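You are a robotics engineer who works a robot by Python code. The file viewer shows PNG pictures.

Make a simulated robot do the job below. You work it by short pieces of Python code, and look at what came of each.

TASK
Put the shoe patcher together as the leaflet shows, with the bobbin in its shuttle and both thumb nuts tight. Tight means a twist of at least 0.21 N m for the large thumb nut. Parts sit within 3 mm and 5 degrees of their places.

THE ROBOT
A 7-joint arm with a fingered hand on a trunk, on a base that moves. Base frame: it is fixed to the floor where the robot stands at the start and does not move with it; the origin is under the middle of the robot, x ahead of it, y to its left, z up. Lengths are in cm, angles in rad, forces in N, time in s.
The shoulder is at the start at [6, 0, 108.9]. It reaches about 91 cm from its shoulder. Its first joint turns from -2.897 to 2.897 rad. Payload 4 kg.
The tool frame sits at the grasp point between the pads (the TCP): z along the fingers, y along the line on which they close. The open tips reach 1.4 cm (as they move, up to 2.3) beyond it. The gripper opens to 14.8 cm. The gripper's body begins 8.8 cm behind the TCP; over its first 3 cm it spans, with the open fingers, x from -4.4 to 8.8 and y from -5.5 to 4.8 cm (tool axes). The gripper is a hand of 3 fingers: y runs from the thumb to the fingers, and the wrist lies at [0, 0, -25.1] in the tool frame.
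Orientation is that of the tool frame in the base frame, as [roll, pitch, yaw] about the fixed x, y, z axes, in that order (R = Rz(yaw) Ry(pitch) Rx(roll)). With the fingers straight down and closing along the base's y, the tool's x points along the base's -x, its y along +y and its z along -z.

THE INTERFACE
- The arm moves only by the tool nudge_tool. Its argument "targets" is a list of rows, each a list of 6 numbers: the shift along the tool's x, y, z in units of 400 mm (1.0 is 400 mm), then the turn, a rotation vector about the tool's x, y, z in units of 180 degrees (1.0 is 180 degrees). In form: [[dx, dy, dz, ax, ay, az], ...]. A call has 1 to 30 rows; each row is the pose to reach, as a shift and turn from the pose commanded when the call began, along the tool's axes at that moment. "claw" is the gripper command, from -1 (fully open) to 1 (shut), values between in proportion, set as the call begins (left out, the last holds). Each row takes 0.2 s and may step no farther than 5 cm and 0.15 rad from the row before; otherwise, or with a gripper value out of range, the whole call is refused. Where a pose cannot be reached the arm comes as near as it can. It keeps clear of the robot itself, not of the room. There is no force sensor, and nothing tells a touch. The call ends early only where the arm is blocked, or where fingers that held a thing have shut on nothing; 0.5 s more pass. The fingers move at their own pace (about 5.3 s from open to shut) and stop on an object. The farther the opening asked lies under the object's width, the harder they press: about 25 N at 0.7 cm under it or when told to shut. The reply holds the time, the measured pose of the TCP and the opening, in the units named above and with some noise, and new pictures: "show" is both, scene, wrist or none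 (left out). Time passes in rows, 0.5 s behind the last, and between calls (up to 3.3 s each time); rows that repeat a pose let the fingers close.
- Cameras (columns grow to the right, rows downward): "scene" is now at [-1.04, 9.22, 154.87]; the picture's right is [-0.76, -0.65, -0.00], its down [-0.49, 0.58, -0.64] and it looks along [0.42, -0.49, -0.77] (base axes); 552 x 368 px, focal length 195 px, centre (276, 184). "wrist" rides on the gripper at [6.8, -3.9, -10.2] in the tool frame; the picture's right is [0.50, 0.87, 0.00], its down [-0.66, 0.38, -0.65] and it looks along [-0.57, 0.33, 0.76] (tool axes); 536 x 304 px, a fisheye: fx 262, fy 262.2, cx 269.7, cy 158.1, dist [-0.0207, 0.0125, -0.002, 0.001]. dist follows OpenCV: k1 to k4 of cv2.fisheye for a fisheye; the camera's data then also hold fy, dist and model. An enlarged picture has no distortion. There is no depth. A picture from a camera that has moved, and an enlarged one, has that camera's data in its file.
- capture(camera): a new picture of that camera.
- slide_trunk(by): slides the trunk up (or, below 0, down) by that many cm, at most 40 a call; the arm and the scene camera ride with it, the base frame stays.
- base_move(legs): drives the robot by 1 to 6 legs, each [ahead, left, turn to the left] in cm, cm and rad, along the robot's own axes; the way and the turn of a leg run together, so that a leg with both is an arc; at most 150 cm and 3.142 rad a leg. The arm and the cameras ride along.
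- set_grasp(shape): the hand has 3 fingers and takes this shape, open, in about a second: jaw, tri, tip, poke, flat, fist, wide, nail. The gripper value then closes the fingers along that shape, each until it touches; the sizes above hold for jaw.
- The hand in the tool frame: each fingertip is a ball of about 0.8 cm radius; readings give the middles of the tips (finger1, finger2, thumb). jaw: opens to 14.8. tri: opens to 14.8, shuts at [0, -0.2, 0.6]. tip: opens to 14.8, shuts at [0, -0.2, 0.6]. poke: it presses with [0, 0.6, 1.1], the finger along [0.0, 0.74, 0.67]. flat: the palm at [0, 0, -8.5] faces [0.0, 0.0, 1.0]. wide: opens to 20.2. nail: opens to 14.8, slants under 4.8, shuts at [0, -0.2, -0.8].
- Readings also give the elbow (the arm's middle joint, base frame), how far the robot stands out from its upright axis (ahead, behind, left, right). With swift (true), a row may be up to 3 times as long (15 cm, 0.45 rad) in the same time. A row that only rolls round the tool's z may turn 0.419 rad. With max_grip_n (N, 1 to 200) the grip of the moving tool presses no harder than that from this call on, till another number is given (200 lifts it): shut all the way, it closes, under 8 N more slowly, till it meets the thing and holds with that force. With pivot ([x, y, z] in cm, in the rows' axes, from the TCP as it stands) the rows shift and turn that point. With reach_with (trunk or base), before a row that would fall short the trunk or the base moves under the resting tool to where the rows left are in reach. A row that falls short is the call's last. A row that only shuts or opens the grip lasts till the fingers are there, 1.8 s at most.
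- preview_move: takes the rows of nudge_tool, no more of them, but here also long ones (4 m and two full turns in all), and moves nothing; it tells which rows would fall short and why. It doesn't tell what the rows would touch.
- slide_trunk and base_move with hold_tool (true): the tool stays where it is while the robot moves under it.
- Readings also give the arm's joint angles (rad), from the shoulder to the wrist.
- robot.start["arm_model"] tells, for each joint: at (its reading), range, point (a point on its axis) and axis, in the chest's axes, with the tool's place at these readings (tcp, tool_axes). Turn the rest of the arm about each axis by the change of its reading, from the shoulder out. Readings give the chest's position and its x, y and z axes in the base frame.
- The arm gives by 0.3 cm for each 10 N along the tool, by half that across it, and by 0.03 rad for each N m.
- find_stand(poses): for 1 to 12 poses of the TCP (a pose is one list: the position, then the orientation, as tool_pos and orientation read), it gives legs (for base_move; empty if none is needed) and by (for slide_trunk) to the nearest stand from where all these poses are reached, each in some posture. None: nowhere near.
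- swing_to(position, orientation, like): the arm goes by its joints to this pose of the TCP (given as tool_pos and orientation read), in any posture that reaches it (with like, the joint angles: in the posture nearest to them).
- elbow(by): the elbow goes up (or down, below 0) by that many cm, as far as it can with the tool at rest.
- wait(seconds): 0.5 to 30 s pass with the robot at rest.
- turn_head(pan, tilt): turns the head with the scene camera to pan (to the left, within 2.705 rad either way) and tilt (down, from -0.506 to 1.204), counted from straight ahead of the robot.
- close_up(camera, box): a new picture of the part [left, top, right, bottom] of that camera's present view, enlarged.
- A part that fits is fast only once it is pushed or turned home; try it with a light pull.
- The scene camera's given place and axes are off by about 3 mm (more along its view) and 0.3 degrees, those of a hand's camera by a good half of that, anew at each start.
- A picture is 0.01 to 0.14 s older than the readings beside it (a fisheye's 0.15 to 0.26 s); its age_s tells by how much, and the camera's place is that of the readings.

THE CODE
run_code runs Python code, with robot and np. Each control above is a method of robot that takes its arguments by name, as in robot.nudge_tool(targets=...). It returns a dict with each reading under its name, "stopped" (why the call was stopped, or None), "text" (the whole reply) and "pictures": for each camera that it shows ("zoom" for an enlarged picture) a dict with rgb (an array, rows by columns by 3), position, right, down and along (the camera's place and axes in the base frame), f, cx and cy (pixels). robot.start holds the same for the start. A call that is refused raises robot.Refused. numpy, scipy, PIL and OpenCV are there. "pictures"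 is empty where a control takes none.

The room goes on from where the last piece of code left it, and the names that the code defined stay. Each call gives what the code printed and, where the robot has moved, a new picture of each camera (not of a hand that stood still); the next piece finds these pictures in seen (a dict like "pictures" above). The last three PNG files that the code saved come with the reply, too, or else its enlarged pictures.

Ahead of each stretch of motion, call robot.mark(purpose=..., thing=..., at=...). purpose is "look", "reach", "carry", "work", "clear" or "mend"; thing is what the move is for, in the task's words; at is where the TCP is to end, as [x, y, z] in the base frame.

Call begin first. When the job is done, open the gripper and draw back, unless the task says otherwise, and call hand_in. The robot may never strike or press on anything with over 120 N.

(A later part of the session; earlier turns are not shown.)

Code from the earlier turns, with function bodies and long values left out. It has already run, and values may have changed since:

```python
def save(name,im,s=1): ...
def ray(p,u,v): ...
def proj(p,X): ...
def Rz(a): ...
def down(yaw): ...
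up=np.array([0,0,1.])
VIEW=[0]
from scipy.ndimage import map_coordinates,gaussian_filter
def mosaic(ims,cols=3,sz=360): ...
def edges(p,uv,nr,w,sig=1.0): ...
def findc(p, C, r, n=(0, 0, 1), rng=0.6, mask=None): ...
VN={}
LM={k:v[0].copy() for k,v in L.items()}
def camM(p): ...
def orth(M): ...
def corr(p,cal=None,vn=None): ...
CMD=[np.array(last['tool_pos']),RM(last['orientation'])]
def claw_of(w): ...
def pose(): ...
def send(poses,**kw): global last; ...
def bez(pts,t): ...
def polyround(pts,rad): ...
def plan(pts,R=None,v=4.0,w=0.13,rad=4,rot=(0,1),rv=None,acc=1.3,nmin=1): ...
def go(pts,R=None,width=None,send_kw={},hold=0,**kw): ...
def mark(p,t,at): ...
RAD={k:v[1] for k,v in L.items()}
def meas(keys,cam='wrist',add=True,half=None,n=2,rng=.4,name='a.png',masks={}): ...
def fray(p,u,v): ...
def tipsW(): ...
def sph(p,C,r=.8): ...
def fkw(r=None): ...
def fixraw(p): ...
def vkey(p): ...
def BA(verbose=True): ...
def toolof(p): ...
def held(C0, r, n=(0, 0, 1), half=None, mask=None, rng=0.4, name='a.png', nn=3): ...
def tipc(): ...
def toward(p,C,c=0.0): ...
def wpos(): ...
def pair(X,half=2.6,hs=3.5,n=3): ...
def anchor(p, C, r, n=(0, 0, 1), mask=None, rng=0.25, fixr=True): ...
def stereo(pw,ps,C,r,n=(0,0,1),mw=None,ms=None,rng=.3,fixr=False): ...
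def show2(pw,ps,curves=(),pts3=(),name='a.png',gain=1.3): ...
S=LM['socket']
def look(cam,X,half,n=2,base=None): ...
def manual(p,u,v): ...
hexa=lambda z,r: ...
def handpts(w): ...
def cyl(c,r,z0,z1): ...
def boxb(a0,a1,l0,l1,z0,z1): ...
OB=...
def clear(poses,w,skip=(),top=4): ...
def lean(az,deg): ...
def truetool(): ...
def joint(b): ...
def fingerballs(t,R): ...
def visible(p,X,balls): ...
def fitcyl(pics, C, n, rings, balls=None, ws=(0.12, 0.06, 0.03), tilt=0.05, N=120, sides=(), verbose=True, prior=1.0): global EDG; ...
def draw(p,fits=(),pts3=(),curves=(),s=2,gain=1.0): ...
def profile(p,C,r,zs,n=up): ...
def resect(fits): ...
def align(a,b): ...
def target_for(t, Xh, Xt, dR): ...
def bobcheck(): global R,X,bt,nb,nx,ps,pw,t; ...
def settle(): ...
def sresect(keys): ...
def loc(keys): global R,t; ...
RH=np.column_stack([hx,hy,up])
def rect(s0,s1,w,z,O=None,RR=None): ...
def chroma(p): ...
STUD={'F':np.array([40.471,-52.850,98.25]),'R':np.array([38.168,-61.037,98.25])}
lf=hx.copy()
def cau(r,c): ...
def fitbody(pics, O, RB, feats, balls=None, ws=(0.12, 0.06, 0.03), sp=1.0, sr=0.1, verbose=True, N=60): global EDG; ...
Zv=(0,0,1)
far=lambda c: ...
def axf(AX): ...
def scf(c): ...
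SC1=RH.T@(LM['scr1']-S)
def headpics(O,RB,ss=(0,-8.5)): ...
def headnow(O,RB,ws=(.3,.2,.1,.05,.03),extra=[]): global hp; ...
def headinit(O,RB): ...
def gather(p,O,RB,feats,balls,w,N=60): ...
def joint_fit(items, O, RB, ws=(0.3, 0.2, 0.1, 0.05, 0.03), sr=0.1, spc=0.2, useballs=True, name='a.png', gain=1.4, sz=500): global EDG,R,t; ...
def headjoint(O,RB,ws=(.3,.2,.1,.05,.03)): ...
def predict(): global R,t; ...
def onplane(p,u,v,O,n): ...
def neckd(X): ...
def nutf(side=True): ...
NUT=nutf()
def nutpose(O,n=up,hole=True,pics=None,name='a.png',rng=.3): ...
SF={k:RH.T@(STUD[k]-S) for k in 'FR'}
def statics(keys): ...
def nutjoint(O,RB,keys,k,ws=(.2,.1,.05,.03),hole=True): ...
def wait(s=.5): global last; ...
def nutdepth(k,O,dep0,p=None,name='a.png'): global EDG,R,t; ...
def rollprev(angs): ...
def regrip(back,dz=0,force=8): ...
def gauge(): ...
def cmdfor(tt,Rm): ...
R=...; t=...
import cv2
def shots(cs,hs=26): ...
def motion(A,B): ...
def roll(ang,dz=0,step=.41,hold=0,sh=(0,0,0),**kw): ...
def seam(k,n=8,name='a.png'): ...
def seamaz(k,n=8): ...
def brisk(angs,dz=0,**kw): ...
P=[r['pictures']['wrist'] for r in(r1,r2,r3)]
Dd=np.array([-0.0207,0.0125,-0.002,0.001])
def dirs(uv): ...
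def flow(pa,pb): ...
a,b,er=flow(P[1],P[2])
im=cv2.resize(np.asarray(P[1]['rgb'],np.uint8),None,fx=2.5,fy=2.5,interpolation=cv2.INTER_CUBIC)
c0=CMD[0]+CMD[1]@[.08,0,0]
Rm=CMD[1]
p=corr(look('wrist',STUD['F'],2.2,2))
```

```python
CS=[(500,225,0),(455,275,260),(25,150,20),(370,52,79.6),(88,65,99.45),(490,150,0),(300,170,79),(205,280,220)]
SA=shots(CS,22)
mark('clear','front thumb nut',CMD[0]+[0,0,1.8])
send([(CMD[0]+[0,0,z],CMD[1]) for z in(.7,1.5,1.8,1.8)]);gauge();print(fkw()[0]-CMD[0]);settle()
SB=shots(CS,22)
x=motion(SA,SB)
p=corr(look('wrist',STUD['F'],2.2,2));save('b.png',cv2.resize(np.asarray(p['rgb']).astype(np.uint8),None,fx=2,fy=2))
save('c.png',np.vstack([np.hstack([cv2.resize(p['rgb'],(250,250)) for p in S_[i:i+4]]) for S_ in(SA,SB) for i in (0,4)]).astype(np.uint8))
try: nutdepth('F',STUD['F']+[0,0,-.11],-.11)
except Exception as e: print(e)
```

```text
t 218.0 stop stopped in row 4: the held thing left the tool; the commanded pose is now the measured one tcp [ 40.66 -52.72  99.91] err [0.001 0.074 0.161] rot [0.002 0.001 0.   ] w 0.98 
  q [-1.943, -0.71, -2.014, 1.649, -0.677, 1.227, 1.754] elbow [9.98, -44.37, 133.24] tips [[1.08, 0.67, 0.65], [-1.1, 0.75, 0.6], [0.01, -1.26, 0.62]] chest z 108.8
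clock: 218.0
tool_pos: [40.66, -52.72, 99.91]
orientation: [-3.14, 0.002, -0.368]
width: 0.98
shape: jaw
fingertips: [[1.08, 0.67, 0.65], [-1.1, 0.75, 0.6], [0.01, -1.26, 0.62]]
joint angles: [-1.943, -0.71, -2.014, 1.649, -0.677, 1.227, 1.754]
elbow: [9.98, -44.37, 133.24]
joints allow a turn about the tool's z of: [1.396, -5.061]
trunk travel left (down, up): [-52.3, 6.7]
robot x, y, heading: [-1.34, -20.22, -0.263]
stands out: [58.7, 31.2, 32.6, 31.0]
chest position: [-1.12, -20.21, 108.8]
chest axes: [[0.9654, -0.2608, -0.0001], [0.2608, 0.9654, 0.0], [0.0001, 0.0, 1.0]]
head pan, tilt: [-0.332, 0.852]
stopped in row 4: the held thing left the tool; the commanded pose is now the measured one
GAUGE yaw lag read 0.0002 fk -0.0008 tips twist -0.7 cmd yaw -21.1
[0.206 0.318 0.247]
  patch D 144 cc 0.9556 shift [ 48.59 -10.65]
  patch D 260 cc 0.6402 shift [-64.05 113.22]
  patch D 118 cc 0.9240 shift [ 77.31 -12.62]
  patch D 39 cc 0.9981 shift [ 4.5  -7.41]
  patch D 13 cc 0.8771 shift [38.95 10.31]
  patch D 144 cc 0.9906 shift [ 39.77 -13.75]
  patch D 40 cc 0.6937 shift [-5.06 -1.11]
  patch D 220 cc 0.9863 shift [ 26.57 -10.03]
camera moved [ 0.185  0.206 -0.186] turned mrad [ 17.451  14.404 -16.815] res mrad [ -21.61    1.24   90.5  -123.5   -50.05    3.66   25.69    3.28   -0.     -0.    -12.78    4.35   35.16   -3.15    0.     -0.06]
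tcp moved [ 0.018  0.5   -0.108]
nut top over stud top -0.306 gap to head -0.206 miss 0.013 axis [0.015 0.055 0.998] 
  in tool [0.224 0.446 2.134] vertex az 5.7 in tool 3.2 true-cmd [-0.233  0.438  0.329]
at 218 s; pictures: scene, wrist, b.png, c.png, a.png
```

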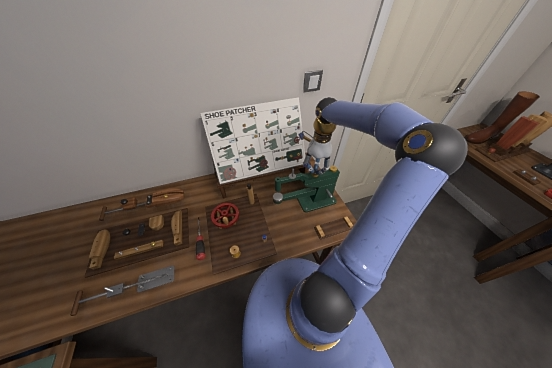

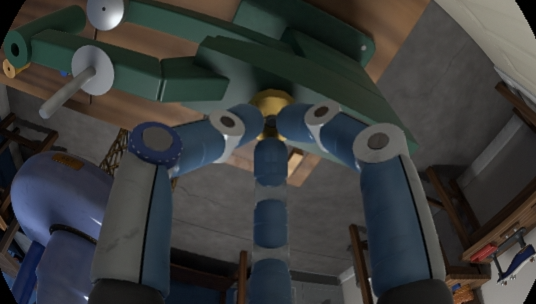

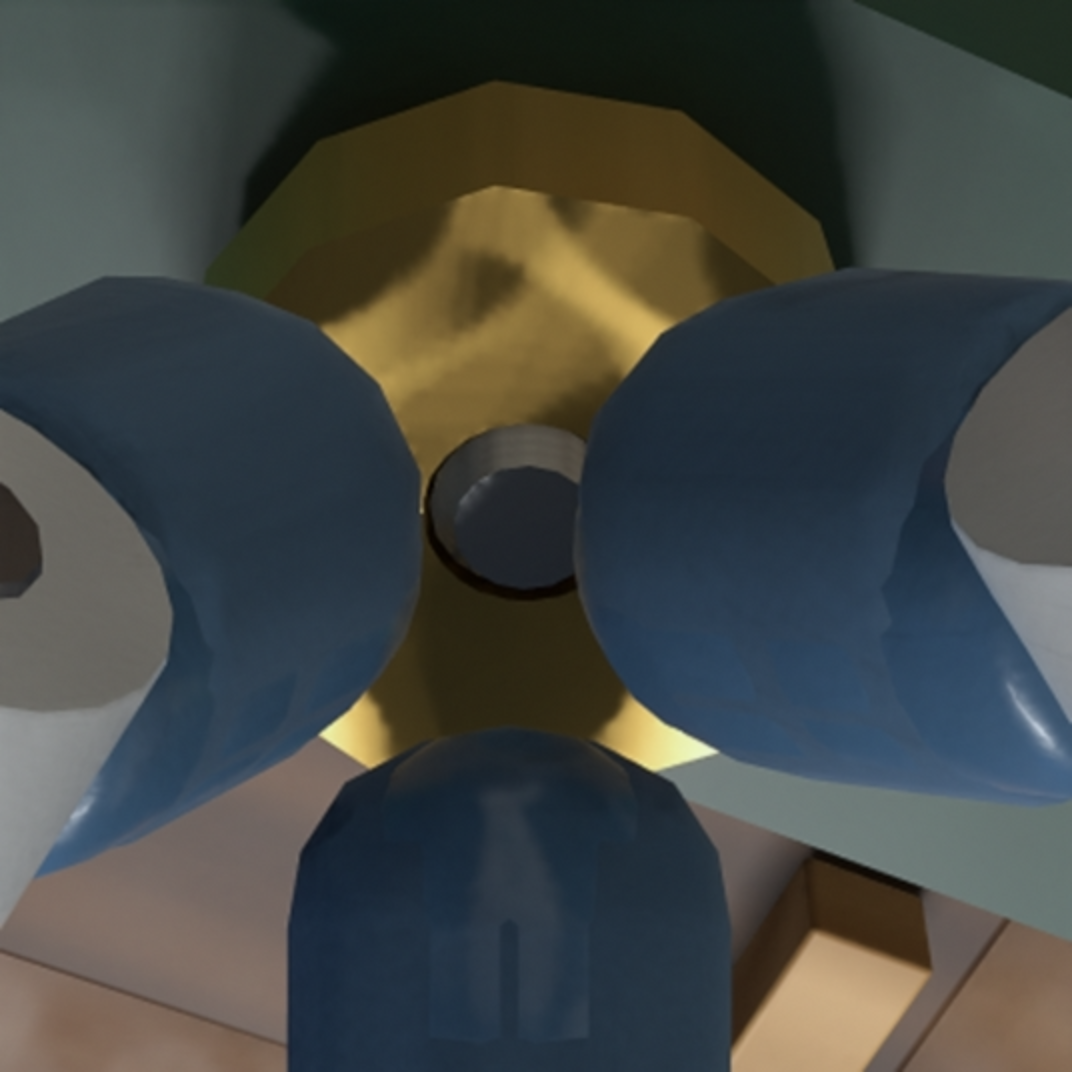

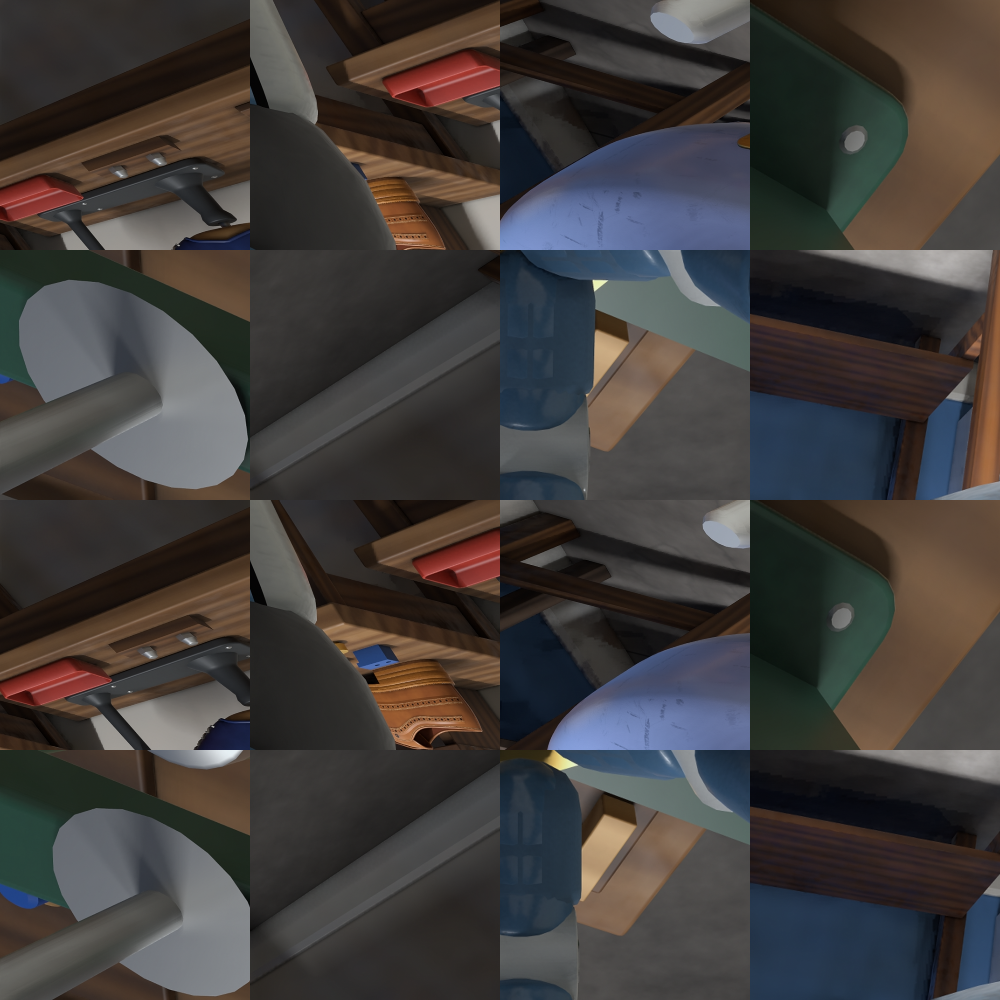

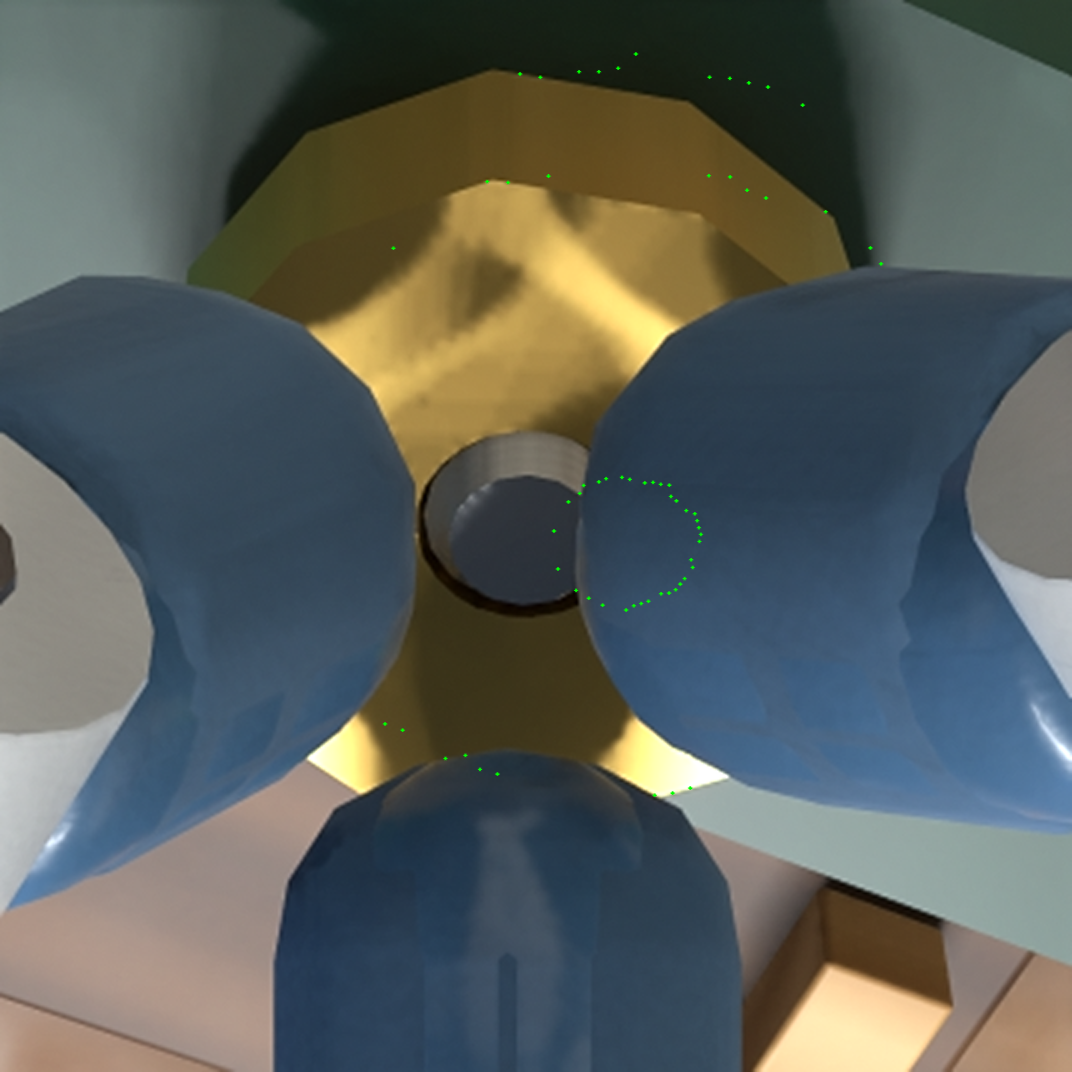

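```python
CMD[0],CMD[1]=pose()
for S_ in (SA,SB):
    print([np.round(np.array(p['along']),4) for p in S_[:3]],S_[0]['position'])
    print('screw pred',proj(S_[3],(S+RH@SC1)[None]) if 'SC1' in globals() else None,'disc pred',proj(S_[4],LM['disc2'][None]),S_[0]['rgb'].shape,S_[0]['f'])
print(list(LM.keys()))
```

```text
[array([-0.644, -0.105, -0.758]), array([-0.644, -0.105, -0.758]), array([-0.644, -0.105, -0.758])] [ 48.14 -51.1  109.42]
screw pred [[-97.119 754.263]] disc pred [[341.057 396.33 ]] (536, 536, 3) 1024.7
[array([-0.647, -0.1  , -0.755]), array([-0.647, -0.1  , -0.755]), array([-0.647, -0.1  , -0.755])] [ 48.26 -51.48 110.22]
screw pred [[-121.019  722.187]] disc pred [[371.177 369.035]] (536, 536, 3) 1024.7
['bobbin', 'caph', 'nutA', 'nutB', 'shuttle', 'spool', 'hub', 'socket', 'barrel', 'disc', 'holeF', 'holeR', 'spool2', 'shut2', 'holder', 'bartop', 'cap2', 'axle', 'scr1', 'barrel2', 'disc2', 'studF', 'studR', 'pinholder']
at 218 s; pictures: none, as the robot has not moved
```

```python
def motion(A,B):
    rows=[];rhs=[]
    for a,b in zip(A,B):
        g=lambda p:gaussian_filter(np.sqrt(p['rgb'].mean(2)),1.5).astype(np.float32)
        ga,gb=g(a),g(b);W=np.eye(2,3,dtype=np.float32);n=ga.shape[0]
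        m=cv2.matchTemplate(gb,ga[n//4:-n//4,n//4:-n//4],cv2.TM_CCOEFF_NORMED);W[:,2]=np.array(cv2.minMaxLoc(m)[3])-n//4
        try: cc,W=cv2.findTransformECC(ga,gb,W,cv2.MOTION_AFFINE,(3,200,1e-6),None,5)
        except Exception as e: print('fail');continue
        c=np.array([n/2,n/2,1.]);al=ray(a,*c[:2]);d=ray(a,*(W@c))-al
        ri=np.cross(al,up);ri/=np.linalg.norm(ri);dn=np.cross(al,ri)
        D=(a['z']-a['position'][2])/al[2] if a['z']<120 else a['z']
        print('  patch D %.0f cc %.4f shift'%(D,cc),np.round([d@ri*1e3,d@dn*1e3],2),np.round(W@c-c[:2],1))
        for e in (ri,dn): rows.append(np.r_[-e/D,-np.cross(al,e)]);rhs.append(d@e)
    rows=np.array(rows);rhs=np.array(rhs);w=np.ones(len(rhs))
    for i in range(6):
        x=np.linalg.lstsq(rows*w[:,None],rhs*w,rcond=None)[0];r=rows@x-rhs;w=1/np.sqrt(1+(r/.0005)**2)
    print('camera moved',x[:3],'turned mrad',x[3:]*1000,'res mrad',np.round(r*1000,2))
    tc=x[:3]+np.cross(x[3:],CMD[0]-np.array(A[0]['position']));print('tcp moved',tc)
    return x
SA[0]['z']=150
use=[0,3,4,7]
x=motion([SA[i] for i in use],[SB[i] for i in use])
for S_ in (SA,SB):
    p=S_[4];print(proj(p,LM['disc2'][None]))
```

```text
patch D 150 cc 0.9974 shift [-35.21  10.27] [ 61.  -43.6]
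  patch D 33 cc 0.9983 shift [-6.21 22.97] [-28.8 -49.6]
  patch D 13 cc 0.9917 shift [-21.83   5.79] [50.5 39.5]
  patch D 220 cc 0.9939 shift [-34.02   6.34] [82.8 -7.9]
camera moved [ 0.237 -0.481  0.733] turned mrad [ -3.244   3.891 -39.274] res mrad [-0.03 -0.31 -0.77  0.47 -0.14 -0.03  0.69 -0.13]
tcp moved [ 0.137 -0.219  0.768]
[[341.057 396.33 ]]
[[371.177 369.035]]
at 218 s; pictures: none, as the robot has not moved
```

```python
VN['wrist',VIEW[0]]=np.zeros(6)
it=statics(['F','s1','cap2'])
it[0]=(it[0][0],[('c',SF['F'],Zv,.299,None)],False)
_=joint_fit(it,np.zeros(3),np.eye(3),ws=(.2,.1,.05,.03),useballs=False)
print('stud in tool',R.T@(STUD['F']-t),t)
p=corr(look('wrist',STUD['F'],2.2,3));O=STUD['F']-[0,0,.107]
O2,RB2=fitbody([p],O,Rz(np.radians(13.8)),NUT[1:],fingerballs(t,R),ws=(.06,.03),verbose=False,sr=np.array([.002,.002,.2]),sp=.005)
print(O2-O,np.degrees(np.arctan2(RB2[1,0],RB2[0,0])))
```

```text
joint d [0. 0. 0.] rot [0. 0. 0.] cam [0.051 0.213 0.055] [ 4.478  4.117 -0.643] sd [1.  1.  1.  0.1 0.1 0.1] 
  n [54, 30, 33] med [0.59, 1.94, 0.81] true-cmd [-0.222 -0.041  0.117]
stud in tool [0.059 0.08  1.776] [ 40.438 -52.761 100.027]
[ 0.008 -0.001 -0.003] 13.50334896445531
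at 218 s; pictures: a.png
```

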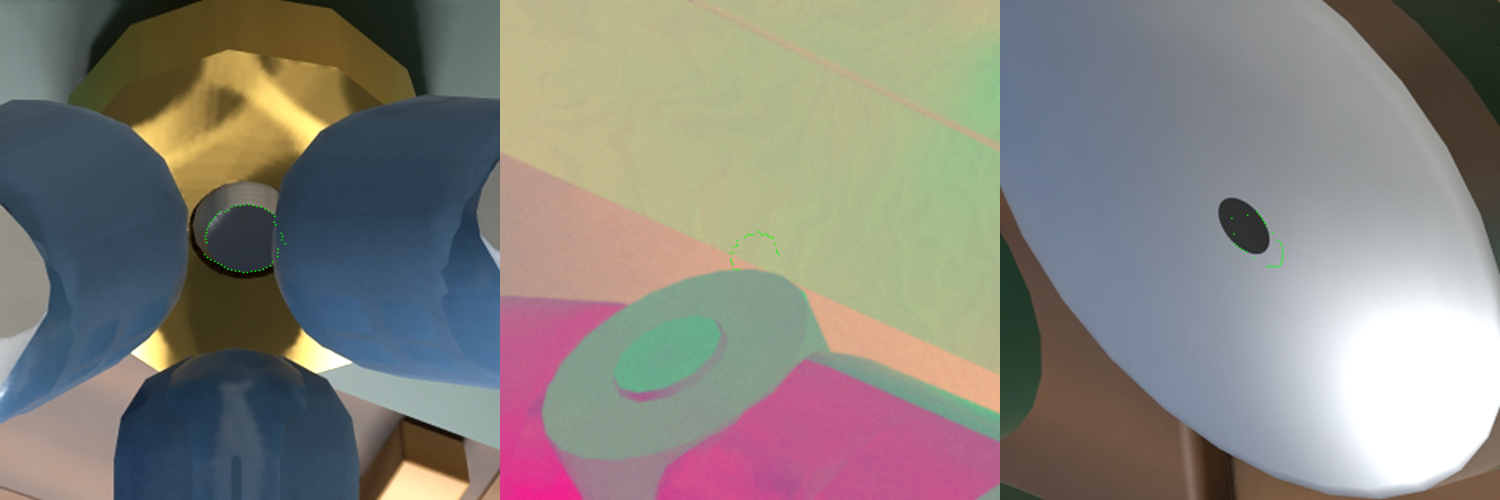

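```python
c=CMD[0]+STUD['R']-STUD['F']+CMD[1]@[0,.08,0];c[2]=98.0
Rm=down(np.radians(180+40))
mark('reach','rear thumb nut',c)
go([CMD[0]+[0,0,.9]-lf*1.5,c+[0,0,2.9],c+[0,0,1.8]],Rm,v=2.5,rad=1.)
mark('work','rear thumb nut',c)
send([(c+[0,0,z],Rm) for z in(1.2,.5,0)]);gauge();print(fkw()[0]-CMD[0])
settle();p=corr(look('wrist',STUD['R'],2.2,2));save('b.png',p['rgb'])
```

```text
t 220.4 stop None tcp [ 38.42 -60.76  99.89] err [0.092 0.222 0.09 ] rot [ 0.002  0.    -0.002] w 0.99 
  q [-1.833, -0.935, -1.862, 1.456, -0.895, 1.408, 0.604] elbow [8.0, -49.4, 127.94] tips [[1.08, 0.67, 0.65], [-1.1, 0.75, 0.6], [0.01, -1.26, 0.62]] chest z 108.8
t 221.5 stop None tcp [ 38.28 -60.75  99.33] err [-0.048  0.232  1.33 ] rot [-0.007 -0.006 -0.   ] w 1.39 
  q [-1.831, -0.941, -1.868, 1.471, -0.908, 1.388, 0.611] elbow [7.88, -49.5, 127.75] tips [[1.09, 0.68, 0.49], [-1.0, 0.71, 0.56], [-0.02, -1.13, 0.53]] chest z 108.81
GAUGE yaw lag read -0.0001 fk 0.0000 tips twist -1.5 cmd yaw 40.0
[-0.005  0.11   1.323]
at 221 s; pictures: scene, wrist, b.png
```

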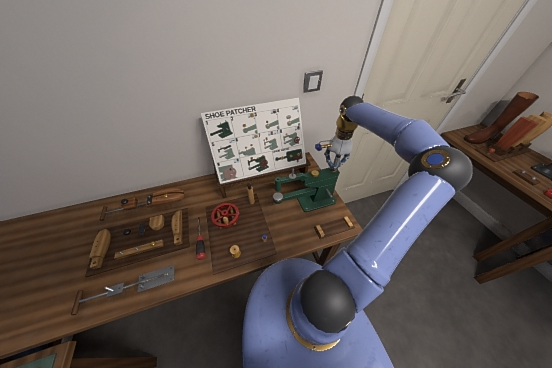

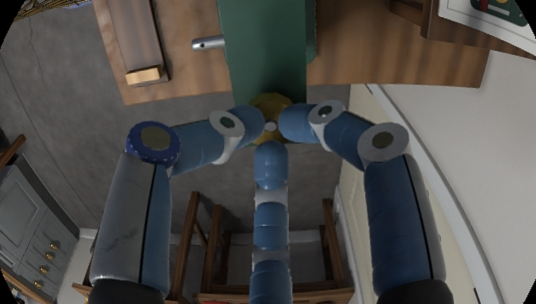

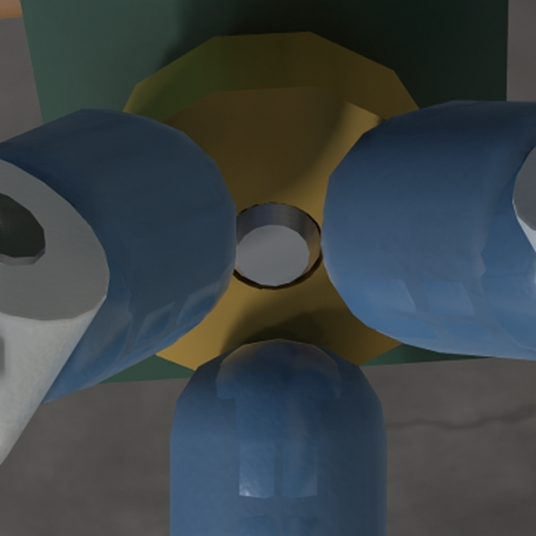

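```python
def nutaz(k,name='a.png'):
    # angle of a partly hidden nut from its near-side edges
    VN['wrist',VIEW[0]]=np.zeros(6);p=corr(look('wrist',STUD[k],2.2,3));t_,R_=toolof(p);fb=fingerballs(t_,R_);O=STUD[k]-[0,0,.11]
    save(name,cv2.resize(np.clip(np.asarray(p['rgb'])*1.6,0,255).astype(np.uint8),None,fx=2,fy=2))
    return p
e0=(pose()[0]+fkw()[0])/2-CMD[0];pr0=nutaz('R','b.png')
roll(np.radians(34),0,step=.2,hold=1);gauge()
e1=(pose()[0]+fkw()[0])/2-CMD[0];print('give in tool',CMD[1].T@(e1-e0))
settle();pr1=nutaz('R')
```

```text
t 222.9 stop None tcp [ 38.38 -60.74  99.03] err [0.052 0.242 1.03 ] rot [-0.01  -0.002  0.007] w 1.31 
  q [-1.862, -0.874, -1.97, 1.478, -0.822, 1.326, 1.152] elbow [8.74, -48.69, 129.35] tips [[0.81, 0.22, 0.23], [-0.47, 0.43, 0.18], [-0.01, -0.72, 0.21]] chest z 108.78
  fk err [0.027 0.195 1.091]
GAUGE yaw lag read 0.0073 fk 0.0084 tips twist -9.4 cmd yaw 6.0
give in tool [ 0.071 -0.041  0.266]
at 223 s; pictures: scene, wrist, b.png, a.png
```

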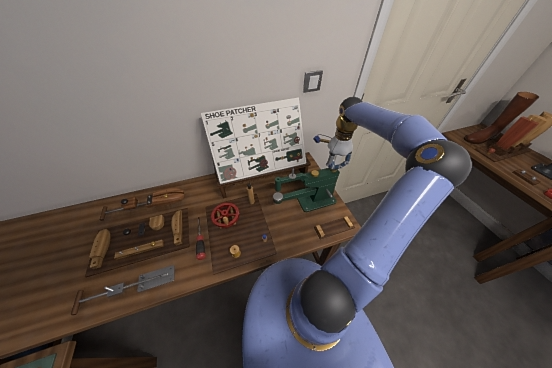

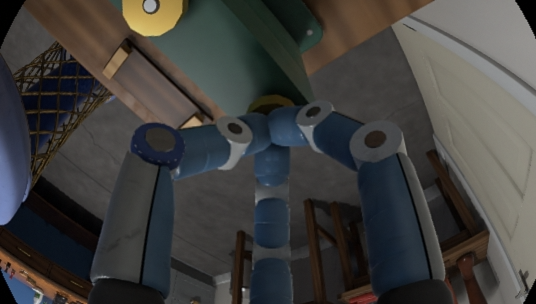

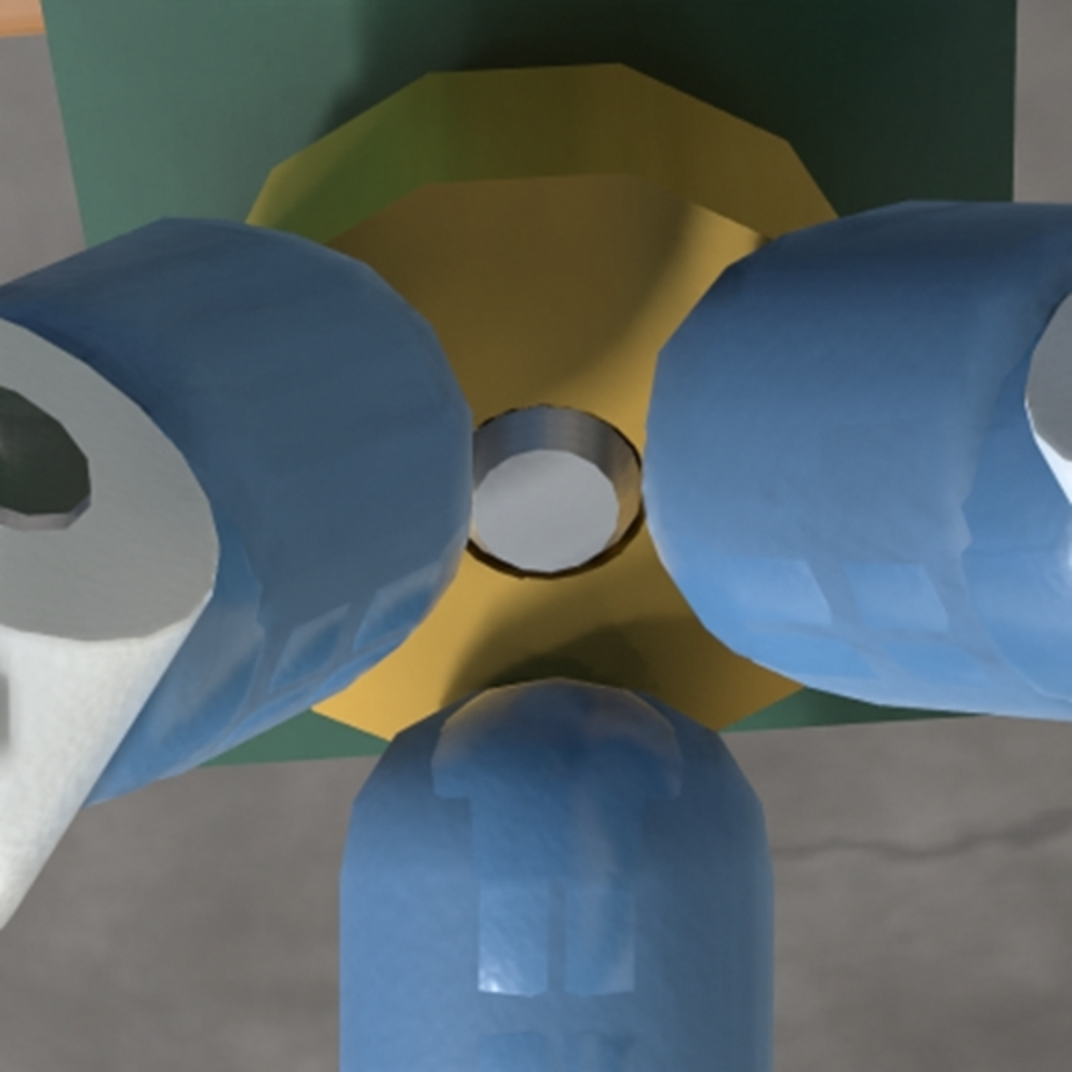

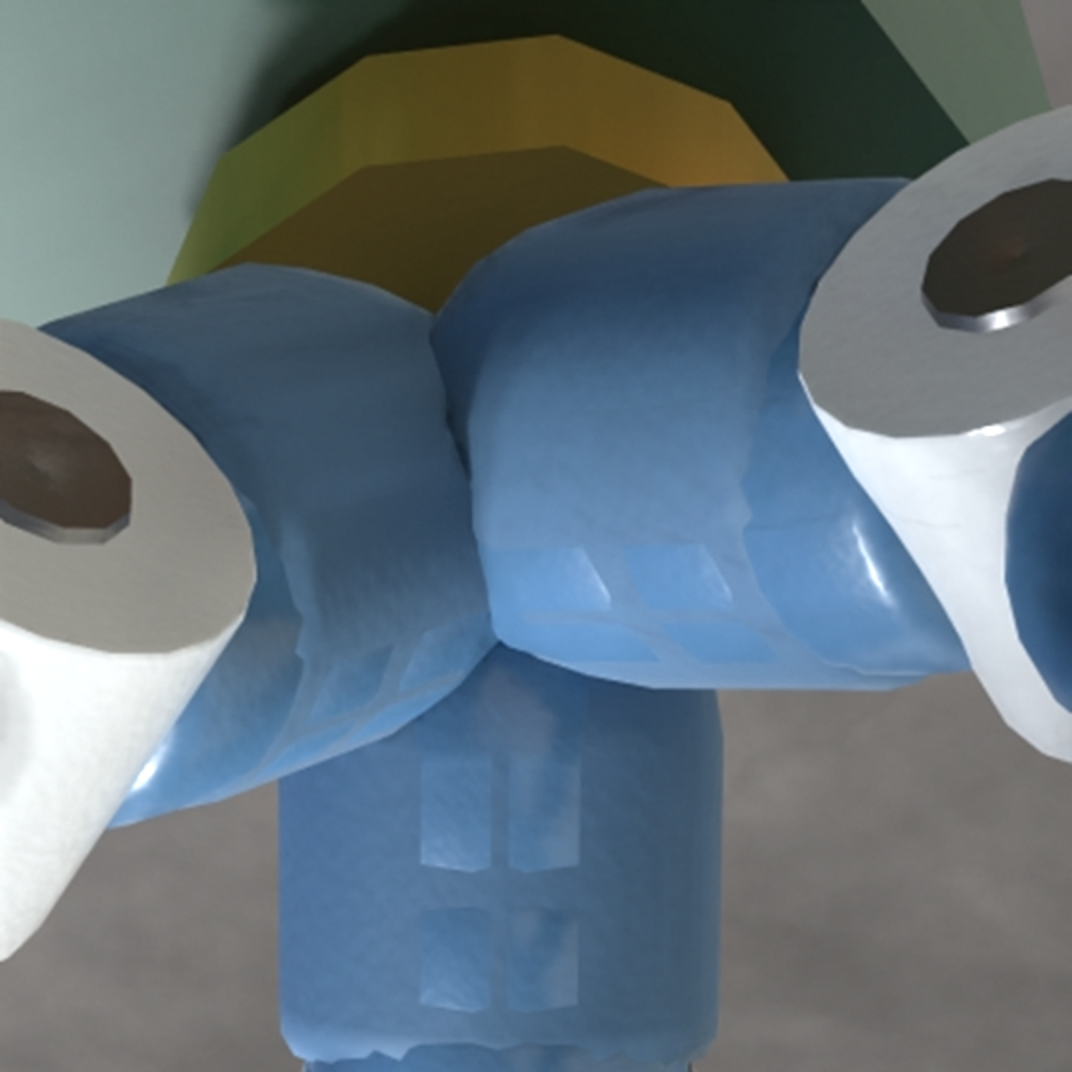

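```python
CS=[(152,22,98.1),(308,33,79.6),(115,62,80.4),(35,262,130),(455,250,150),(335,262,170),(490,150,140)]
SA=shots(CS,20);wait(.5);gauge();SA2=shots(CS,20);x=motion(SA,SA2)
mark('clear','rear thumb nut',CMD[0]+[0,0,2.2])
send([(CMD[0]+[0,0,z],CMD[1]) for z in(1.2,2.0,2.2,2.2,2.2)],claw=claw_of(3.7));gauge();settle()
SB=shots(CS,20);x=motion(SA2,SB)
nutdepth('R',STUD['R']+[0,0,-.11],-.11,name='b.png');p=seam('R')
```

```text
t 223.4 err [0.052 0.242 1.03 ] fk err [0.024 0.18  1.091] rot [-0.01  -0.002  0.007] 1.32 [[0.81, 0.22, 0.23], [-0.47, 0.43, 0.18], [-0.01, -0.72, 0.21]]
GAUGE yaw lag read 0.0073 fk 0.0083 tips twist -9.4 cmd yaw 6.0
  patch D 12 cc 0.9993 shift [-0.04  0.02] [0.1 0.1]
  patch D 31 cc 0.9985 shift [-0.09  0.09] [ 0.1 -0.3]
  patch D 36 cc 0.9997 shift [0.03 0.01] [-0.  -0.1]
  patch D 130 cc 0.9995 shift [-0.06  0.04] [ 0.2 -0.1]
  patch D 150 cc 0.9985 shift [-0.13  0.11] [ 0.2 -0.3]
  patch D 170 cc 0.9967 shift [-0.08  0.14] [ 0.1 -0.4]
fail
camera moved [ 0.     0.002 -0.002] turned mrad [-0.122  0.091 -0.093] res mrad [ 0.01 -0.    0.   -0.02 -0.01  0.   -0.02  0.    0.02  0.02 -0.01  0.  ]
tcp moved [-0.001  0.001 -0.   ]
t 225.1 stop None tcp [ 38.29 -60.7  100.07] err [-0.038  0.282 -0.13 ] rot [-0.004 -0.    -0.004] w 3.77 
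  q [-1.862, -0.86, -1.962, 1.461, -0.805, 1.353, 1.152] elbow [8.05, -48.19, 129.73] tips [[2.29, 1.22, 0.57], [-2.28, 1.37, 0.57], [0.0, -2.68, 0.58]] chest z 108.81
GAUGE yaw lag read -0.0037 fk -0.0025 tips twist -1.0 cmd yaw 6.0
  patch D 12 cc 0.9466 shift [-4.17 27.06] [ 72.5 -15.7]
  patch D 31 cc 0.9994 shift [-1.98  8.09] [ -5.  -20.4]
  patch D 36 cc 0.9839 shift [-7.39 19.53] [59.3 -7.6]
  patch D 130 cc 0.9953 shift [-9.91 10.66] [ 42.5 -16.6]
  patch D 150 cc 0.8151 shift [-45.41   1.  ] [118.4 -34.9]
  patch D 170 cc 0.9973 shift [-10.62   5.22] [ 21.4 -15.9]
fail
camera moved [ 0.116 -0.103  0.963] turned mrad [  3.353   2.995 -10.583] res mrad [-0.06  0.03 -0.   -0.01  0.82 -2.68 -0.4   0.19 35.13  2.54  0.07 -0.85]
tcp moved [ 0.036 -0.009  0.965]
nut top over stud top -0.108 gap to head -0.008 miss 0.0 axis [-0.002  0.     1.   ] 
  in tool [0.141 0.029 2.094] vertex az 27.9 in tool 7.9 true-cmd [-0.303 -0.031  0.036]
at 225 s; pictures: scene, wrist, b.png, a.png
```

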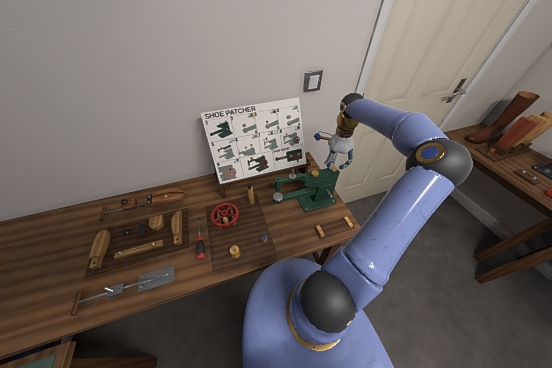

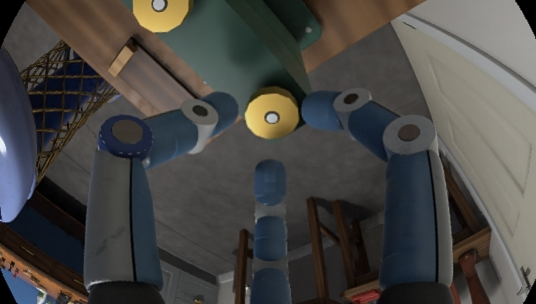

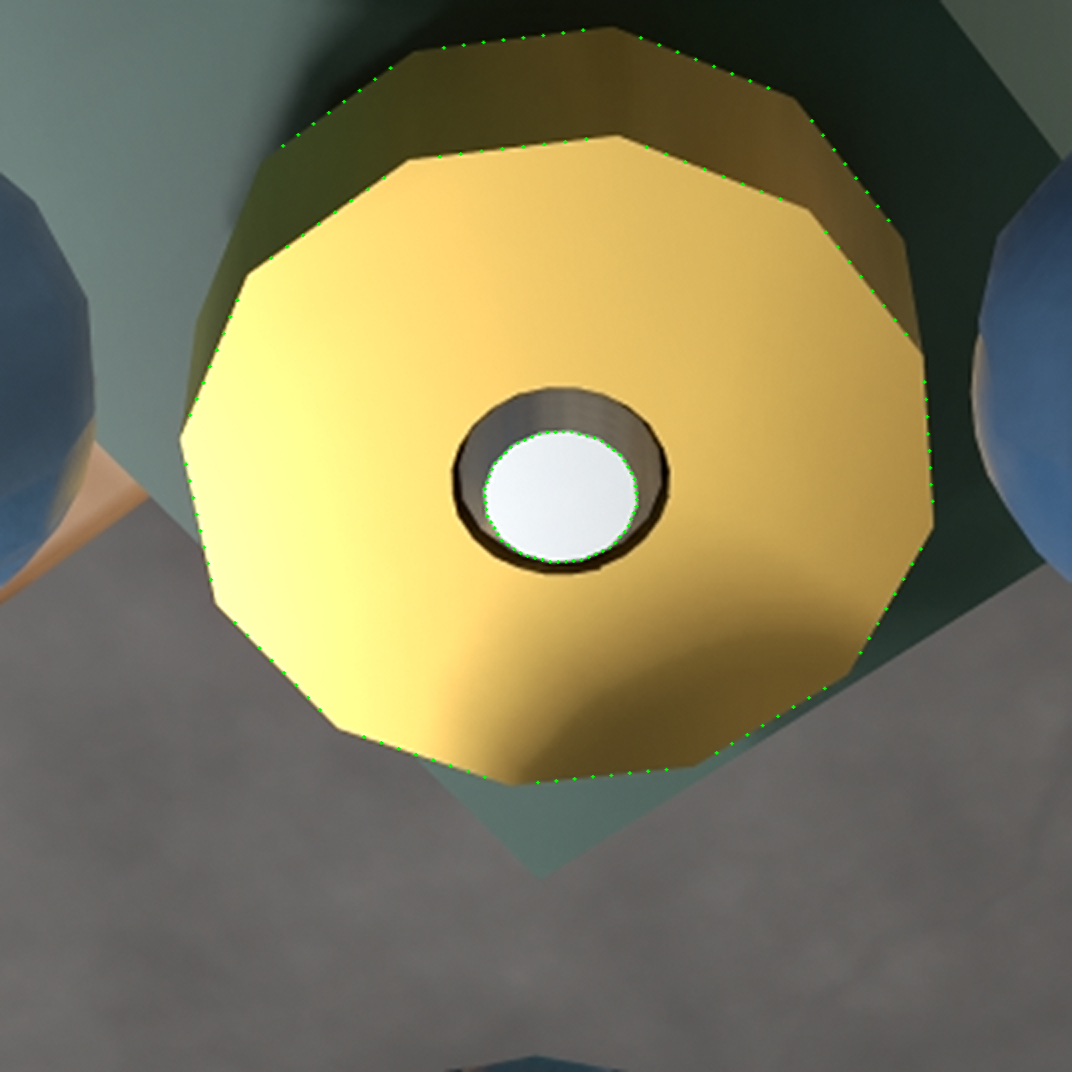

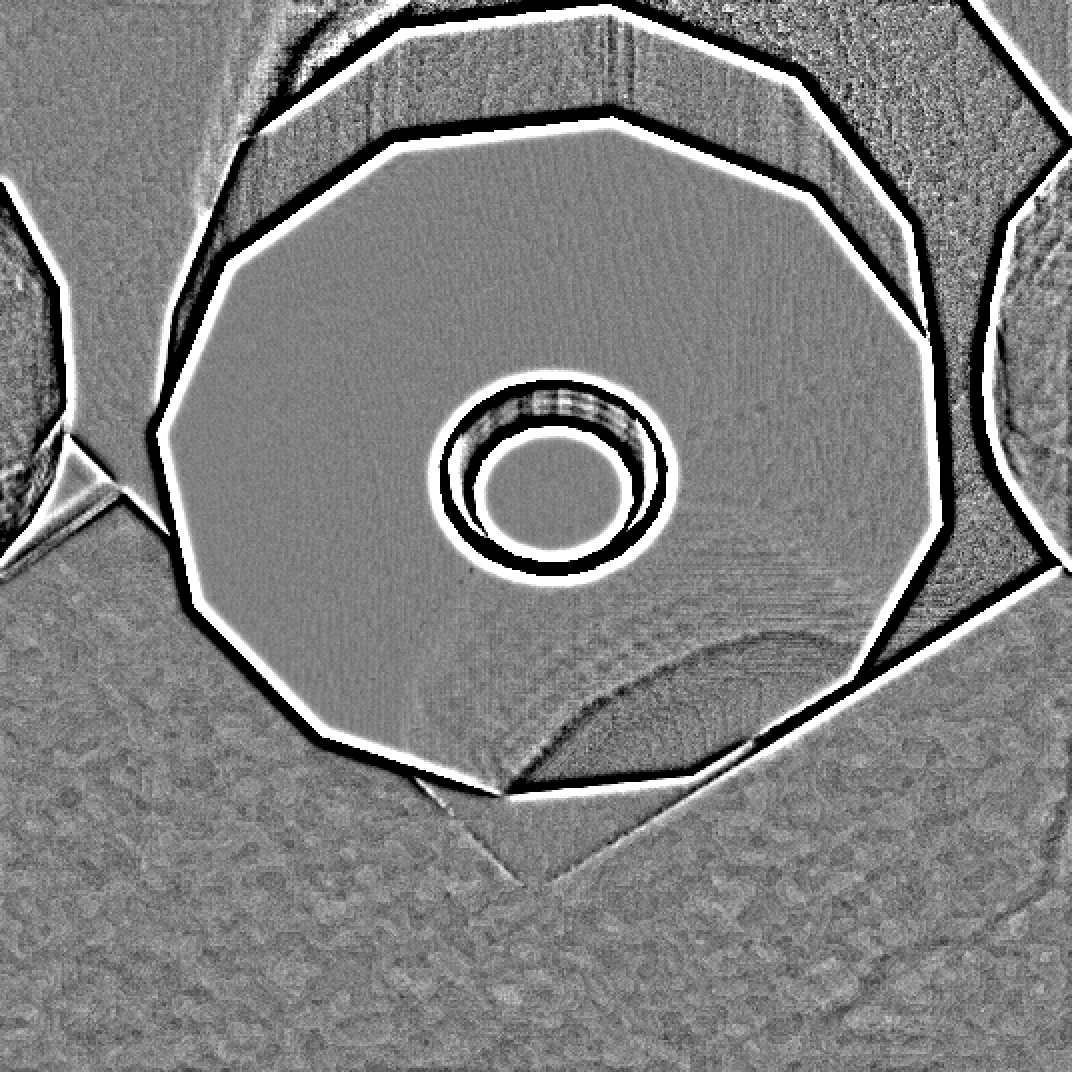

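```python
def cu(cam,box,n=3):
    ps=[robot.close_up(camera=cam,box=box)['pictures']['zoom'] for i in range(n)]
    p=dict(ps[-1]);p['rgb']=np.mean([np.asarray(q['rgb'],float) for q in ps],0).astype(np.uint8);return p
save('a.png',cv2.resize(cu('scene',[252,122,308,160])['rgb'],None,fx=2,fy=2,interpolation=cv2.INTER_CUBIC))
save('b.png',cv2.resize(cu('scene',[210,146,272,186])['rgb'],None,fx=2,fy=2,interpolation=cv2.INTER_CUBIC))
save('c.png',cv2.resize(cu('scene',[195,175,295,270])['rgb'],None,fx=2,fy=2,interpolation=cv2.INTER_CUBIC))
print(OB.keys())
```

```text
dict_keys(['table', 'holder', 'bar', 'wheel', 'hub', 'crank', 'spool', 'pin', 'socket', 'arm', 'top', 'col', 'stand', 'head', 'spin', 'studF', 'studR', 'neck', 'disc', 'barrel', 'nutR'])
at 225 s; pictures: a.png, b.png, c.png
```

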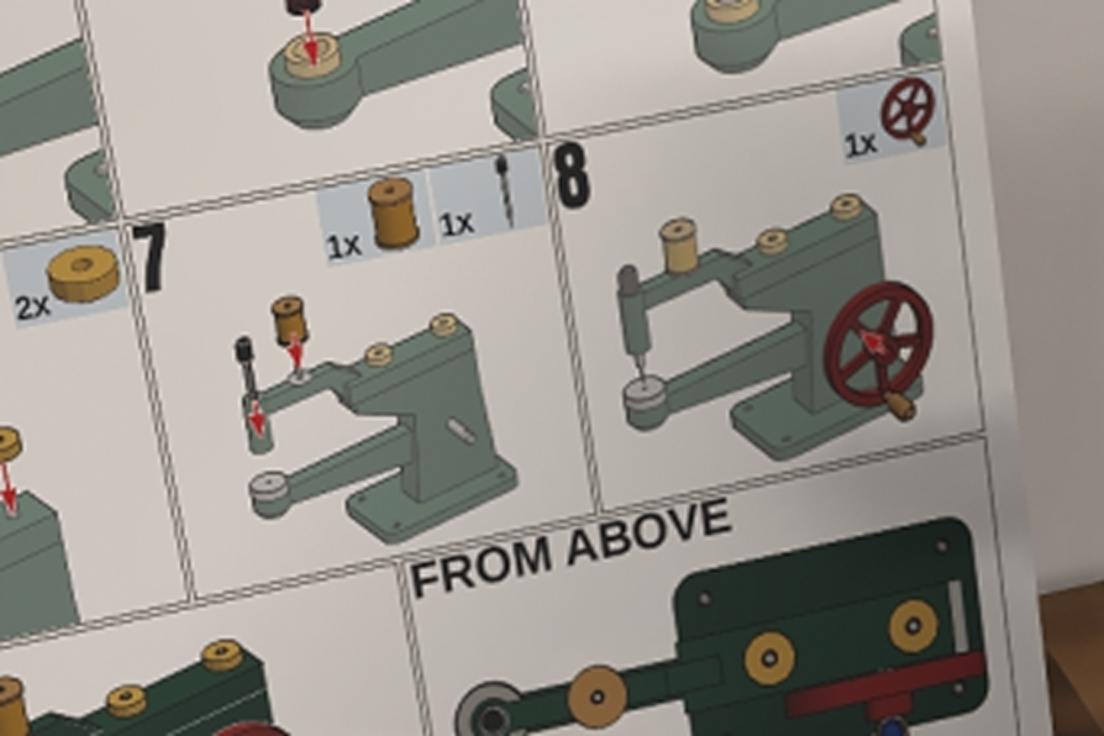

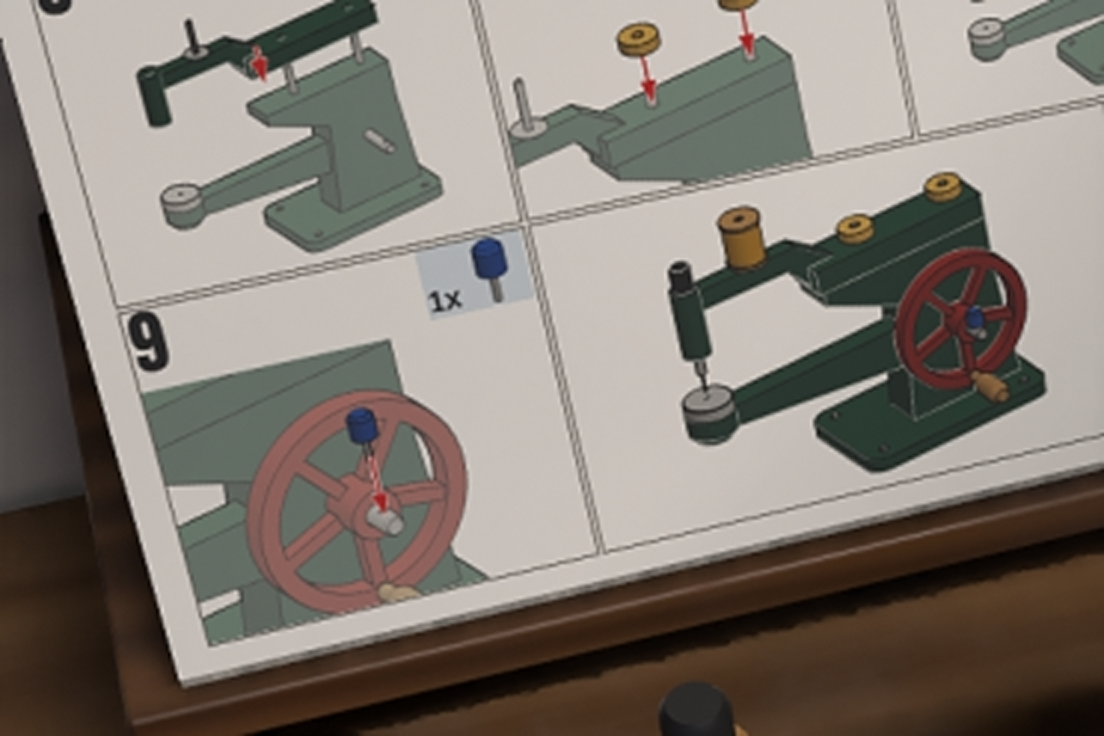

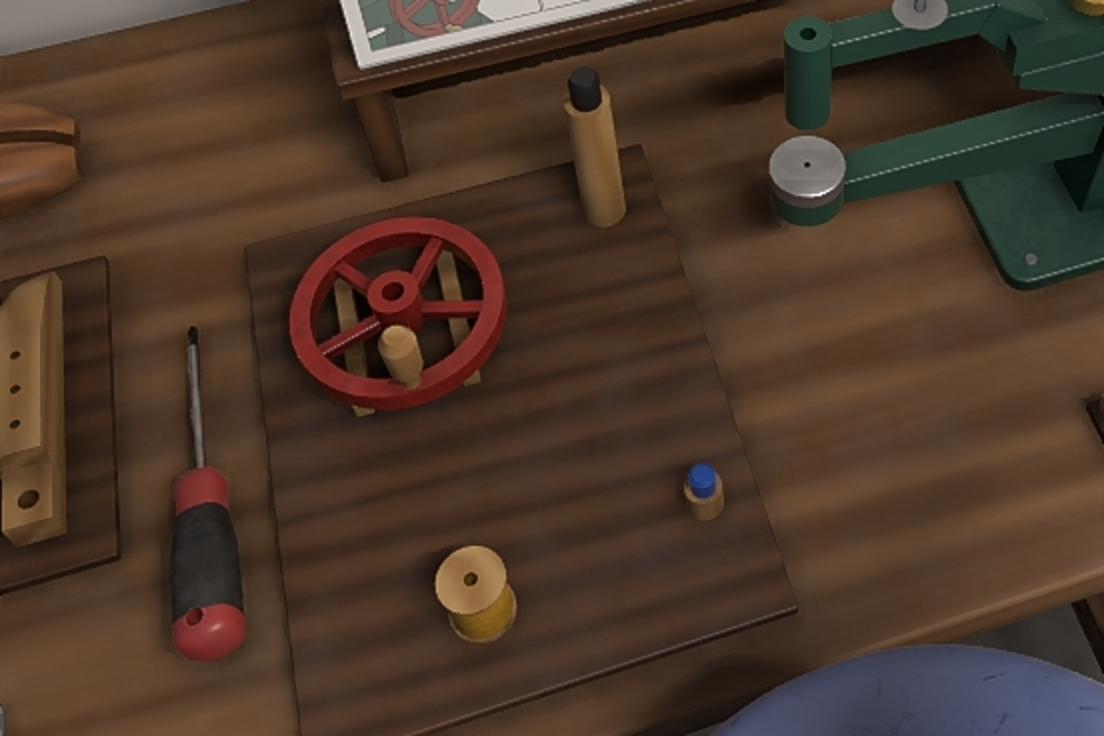

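```python
sresect(['hub','spool2','cap2'])
m=meas(['spool2','disc2','barrel2','bartop','hub','cap2'],'scene',add=False,name='a.png',rng=.3)
print({k:(LM[k],RAD[k]) for k in m})
save('b.png',mosaic([draw(corr(look('scene',LM['disc2']+[0,0,2],3,3)),gain=1.3),draw(corr(look('scene',LM['spool2']-[0,0,2],3.2,3)),gain=1.3)],2,600))
print(NUT[:3],far)
```

```text
scene shift [ 0.002 -0.011 -0.062] res 0.011
spool2 scene d [-0.011  0.003 -0.005] r 0.351 res 0.001 90 
disc2 scene d [ 0.016 -0.023  0.025] r 1.403 res 0.0022 88 
barrel2 scene d [ 0.023 -0.021  0.028] r 0.425 res 0.0018 90 
bartop scene d [ 0.001 -0.028  0.01 ] r 0.717 res 0.0138 89 BAD
hub scene d [ 0.004 -0.009  0.004] r 0.635 res 0.0018 90 
cap2 scene d [0.007 0.006 0.001] r 0.184 res 0.0015 90 
{'spool2': (array([ 36.868, -11.969,  82.94 ]), np.float64(0.3474130058726552)), 'disc2': (array([ 43.22 , -43.251,  99.45 ]), 1.403), 'barrel2': (array([ 44.844, -37.47 ,  99.65 ]), 0.428), 'bartop': (array([ 55.34 , -29.491,  91.641]), 0.7), 'hub': (array([ 54.534, -15.751,  82.744]), np.float64(0.6382539256017893)), 'cap2': (array([ 44.762, -37.45 ,  89.117]), 0.195)}
[('c', (0, 0, 0), (0, 0, 1), 0.429, None), ('l', array([1.47 , 0.112, 0.   ]), array([1.329, 0.637, 0.   ])), ('l', array([1.217, 0.832, 0.   ]), array([0.832, 1.217, 0.   ]))] <function <lambda> at 0x7f7d9aa628e0>
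at 225 s; pictures: a.png, b.png
```

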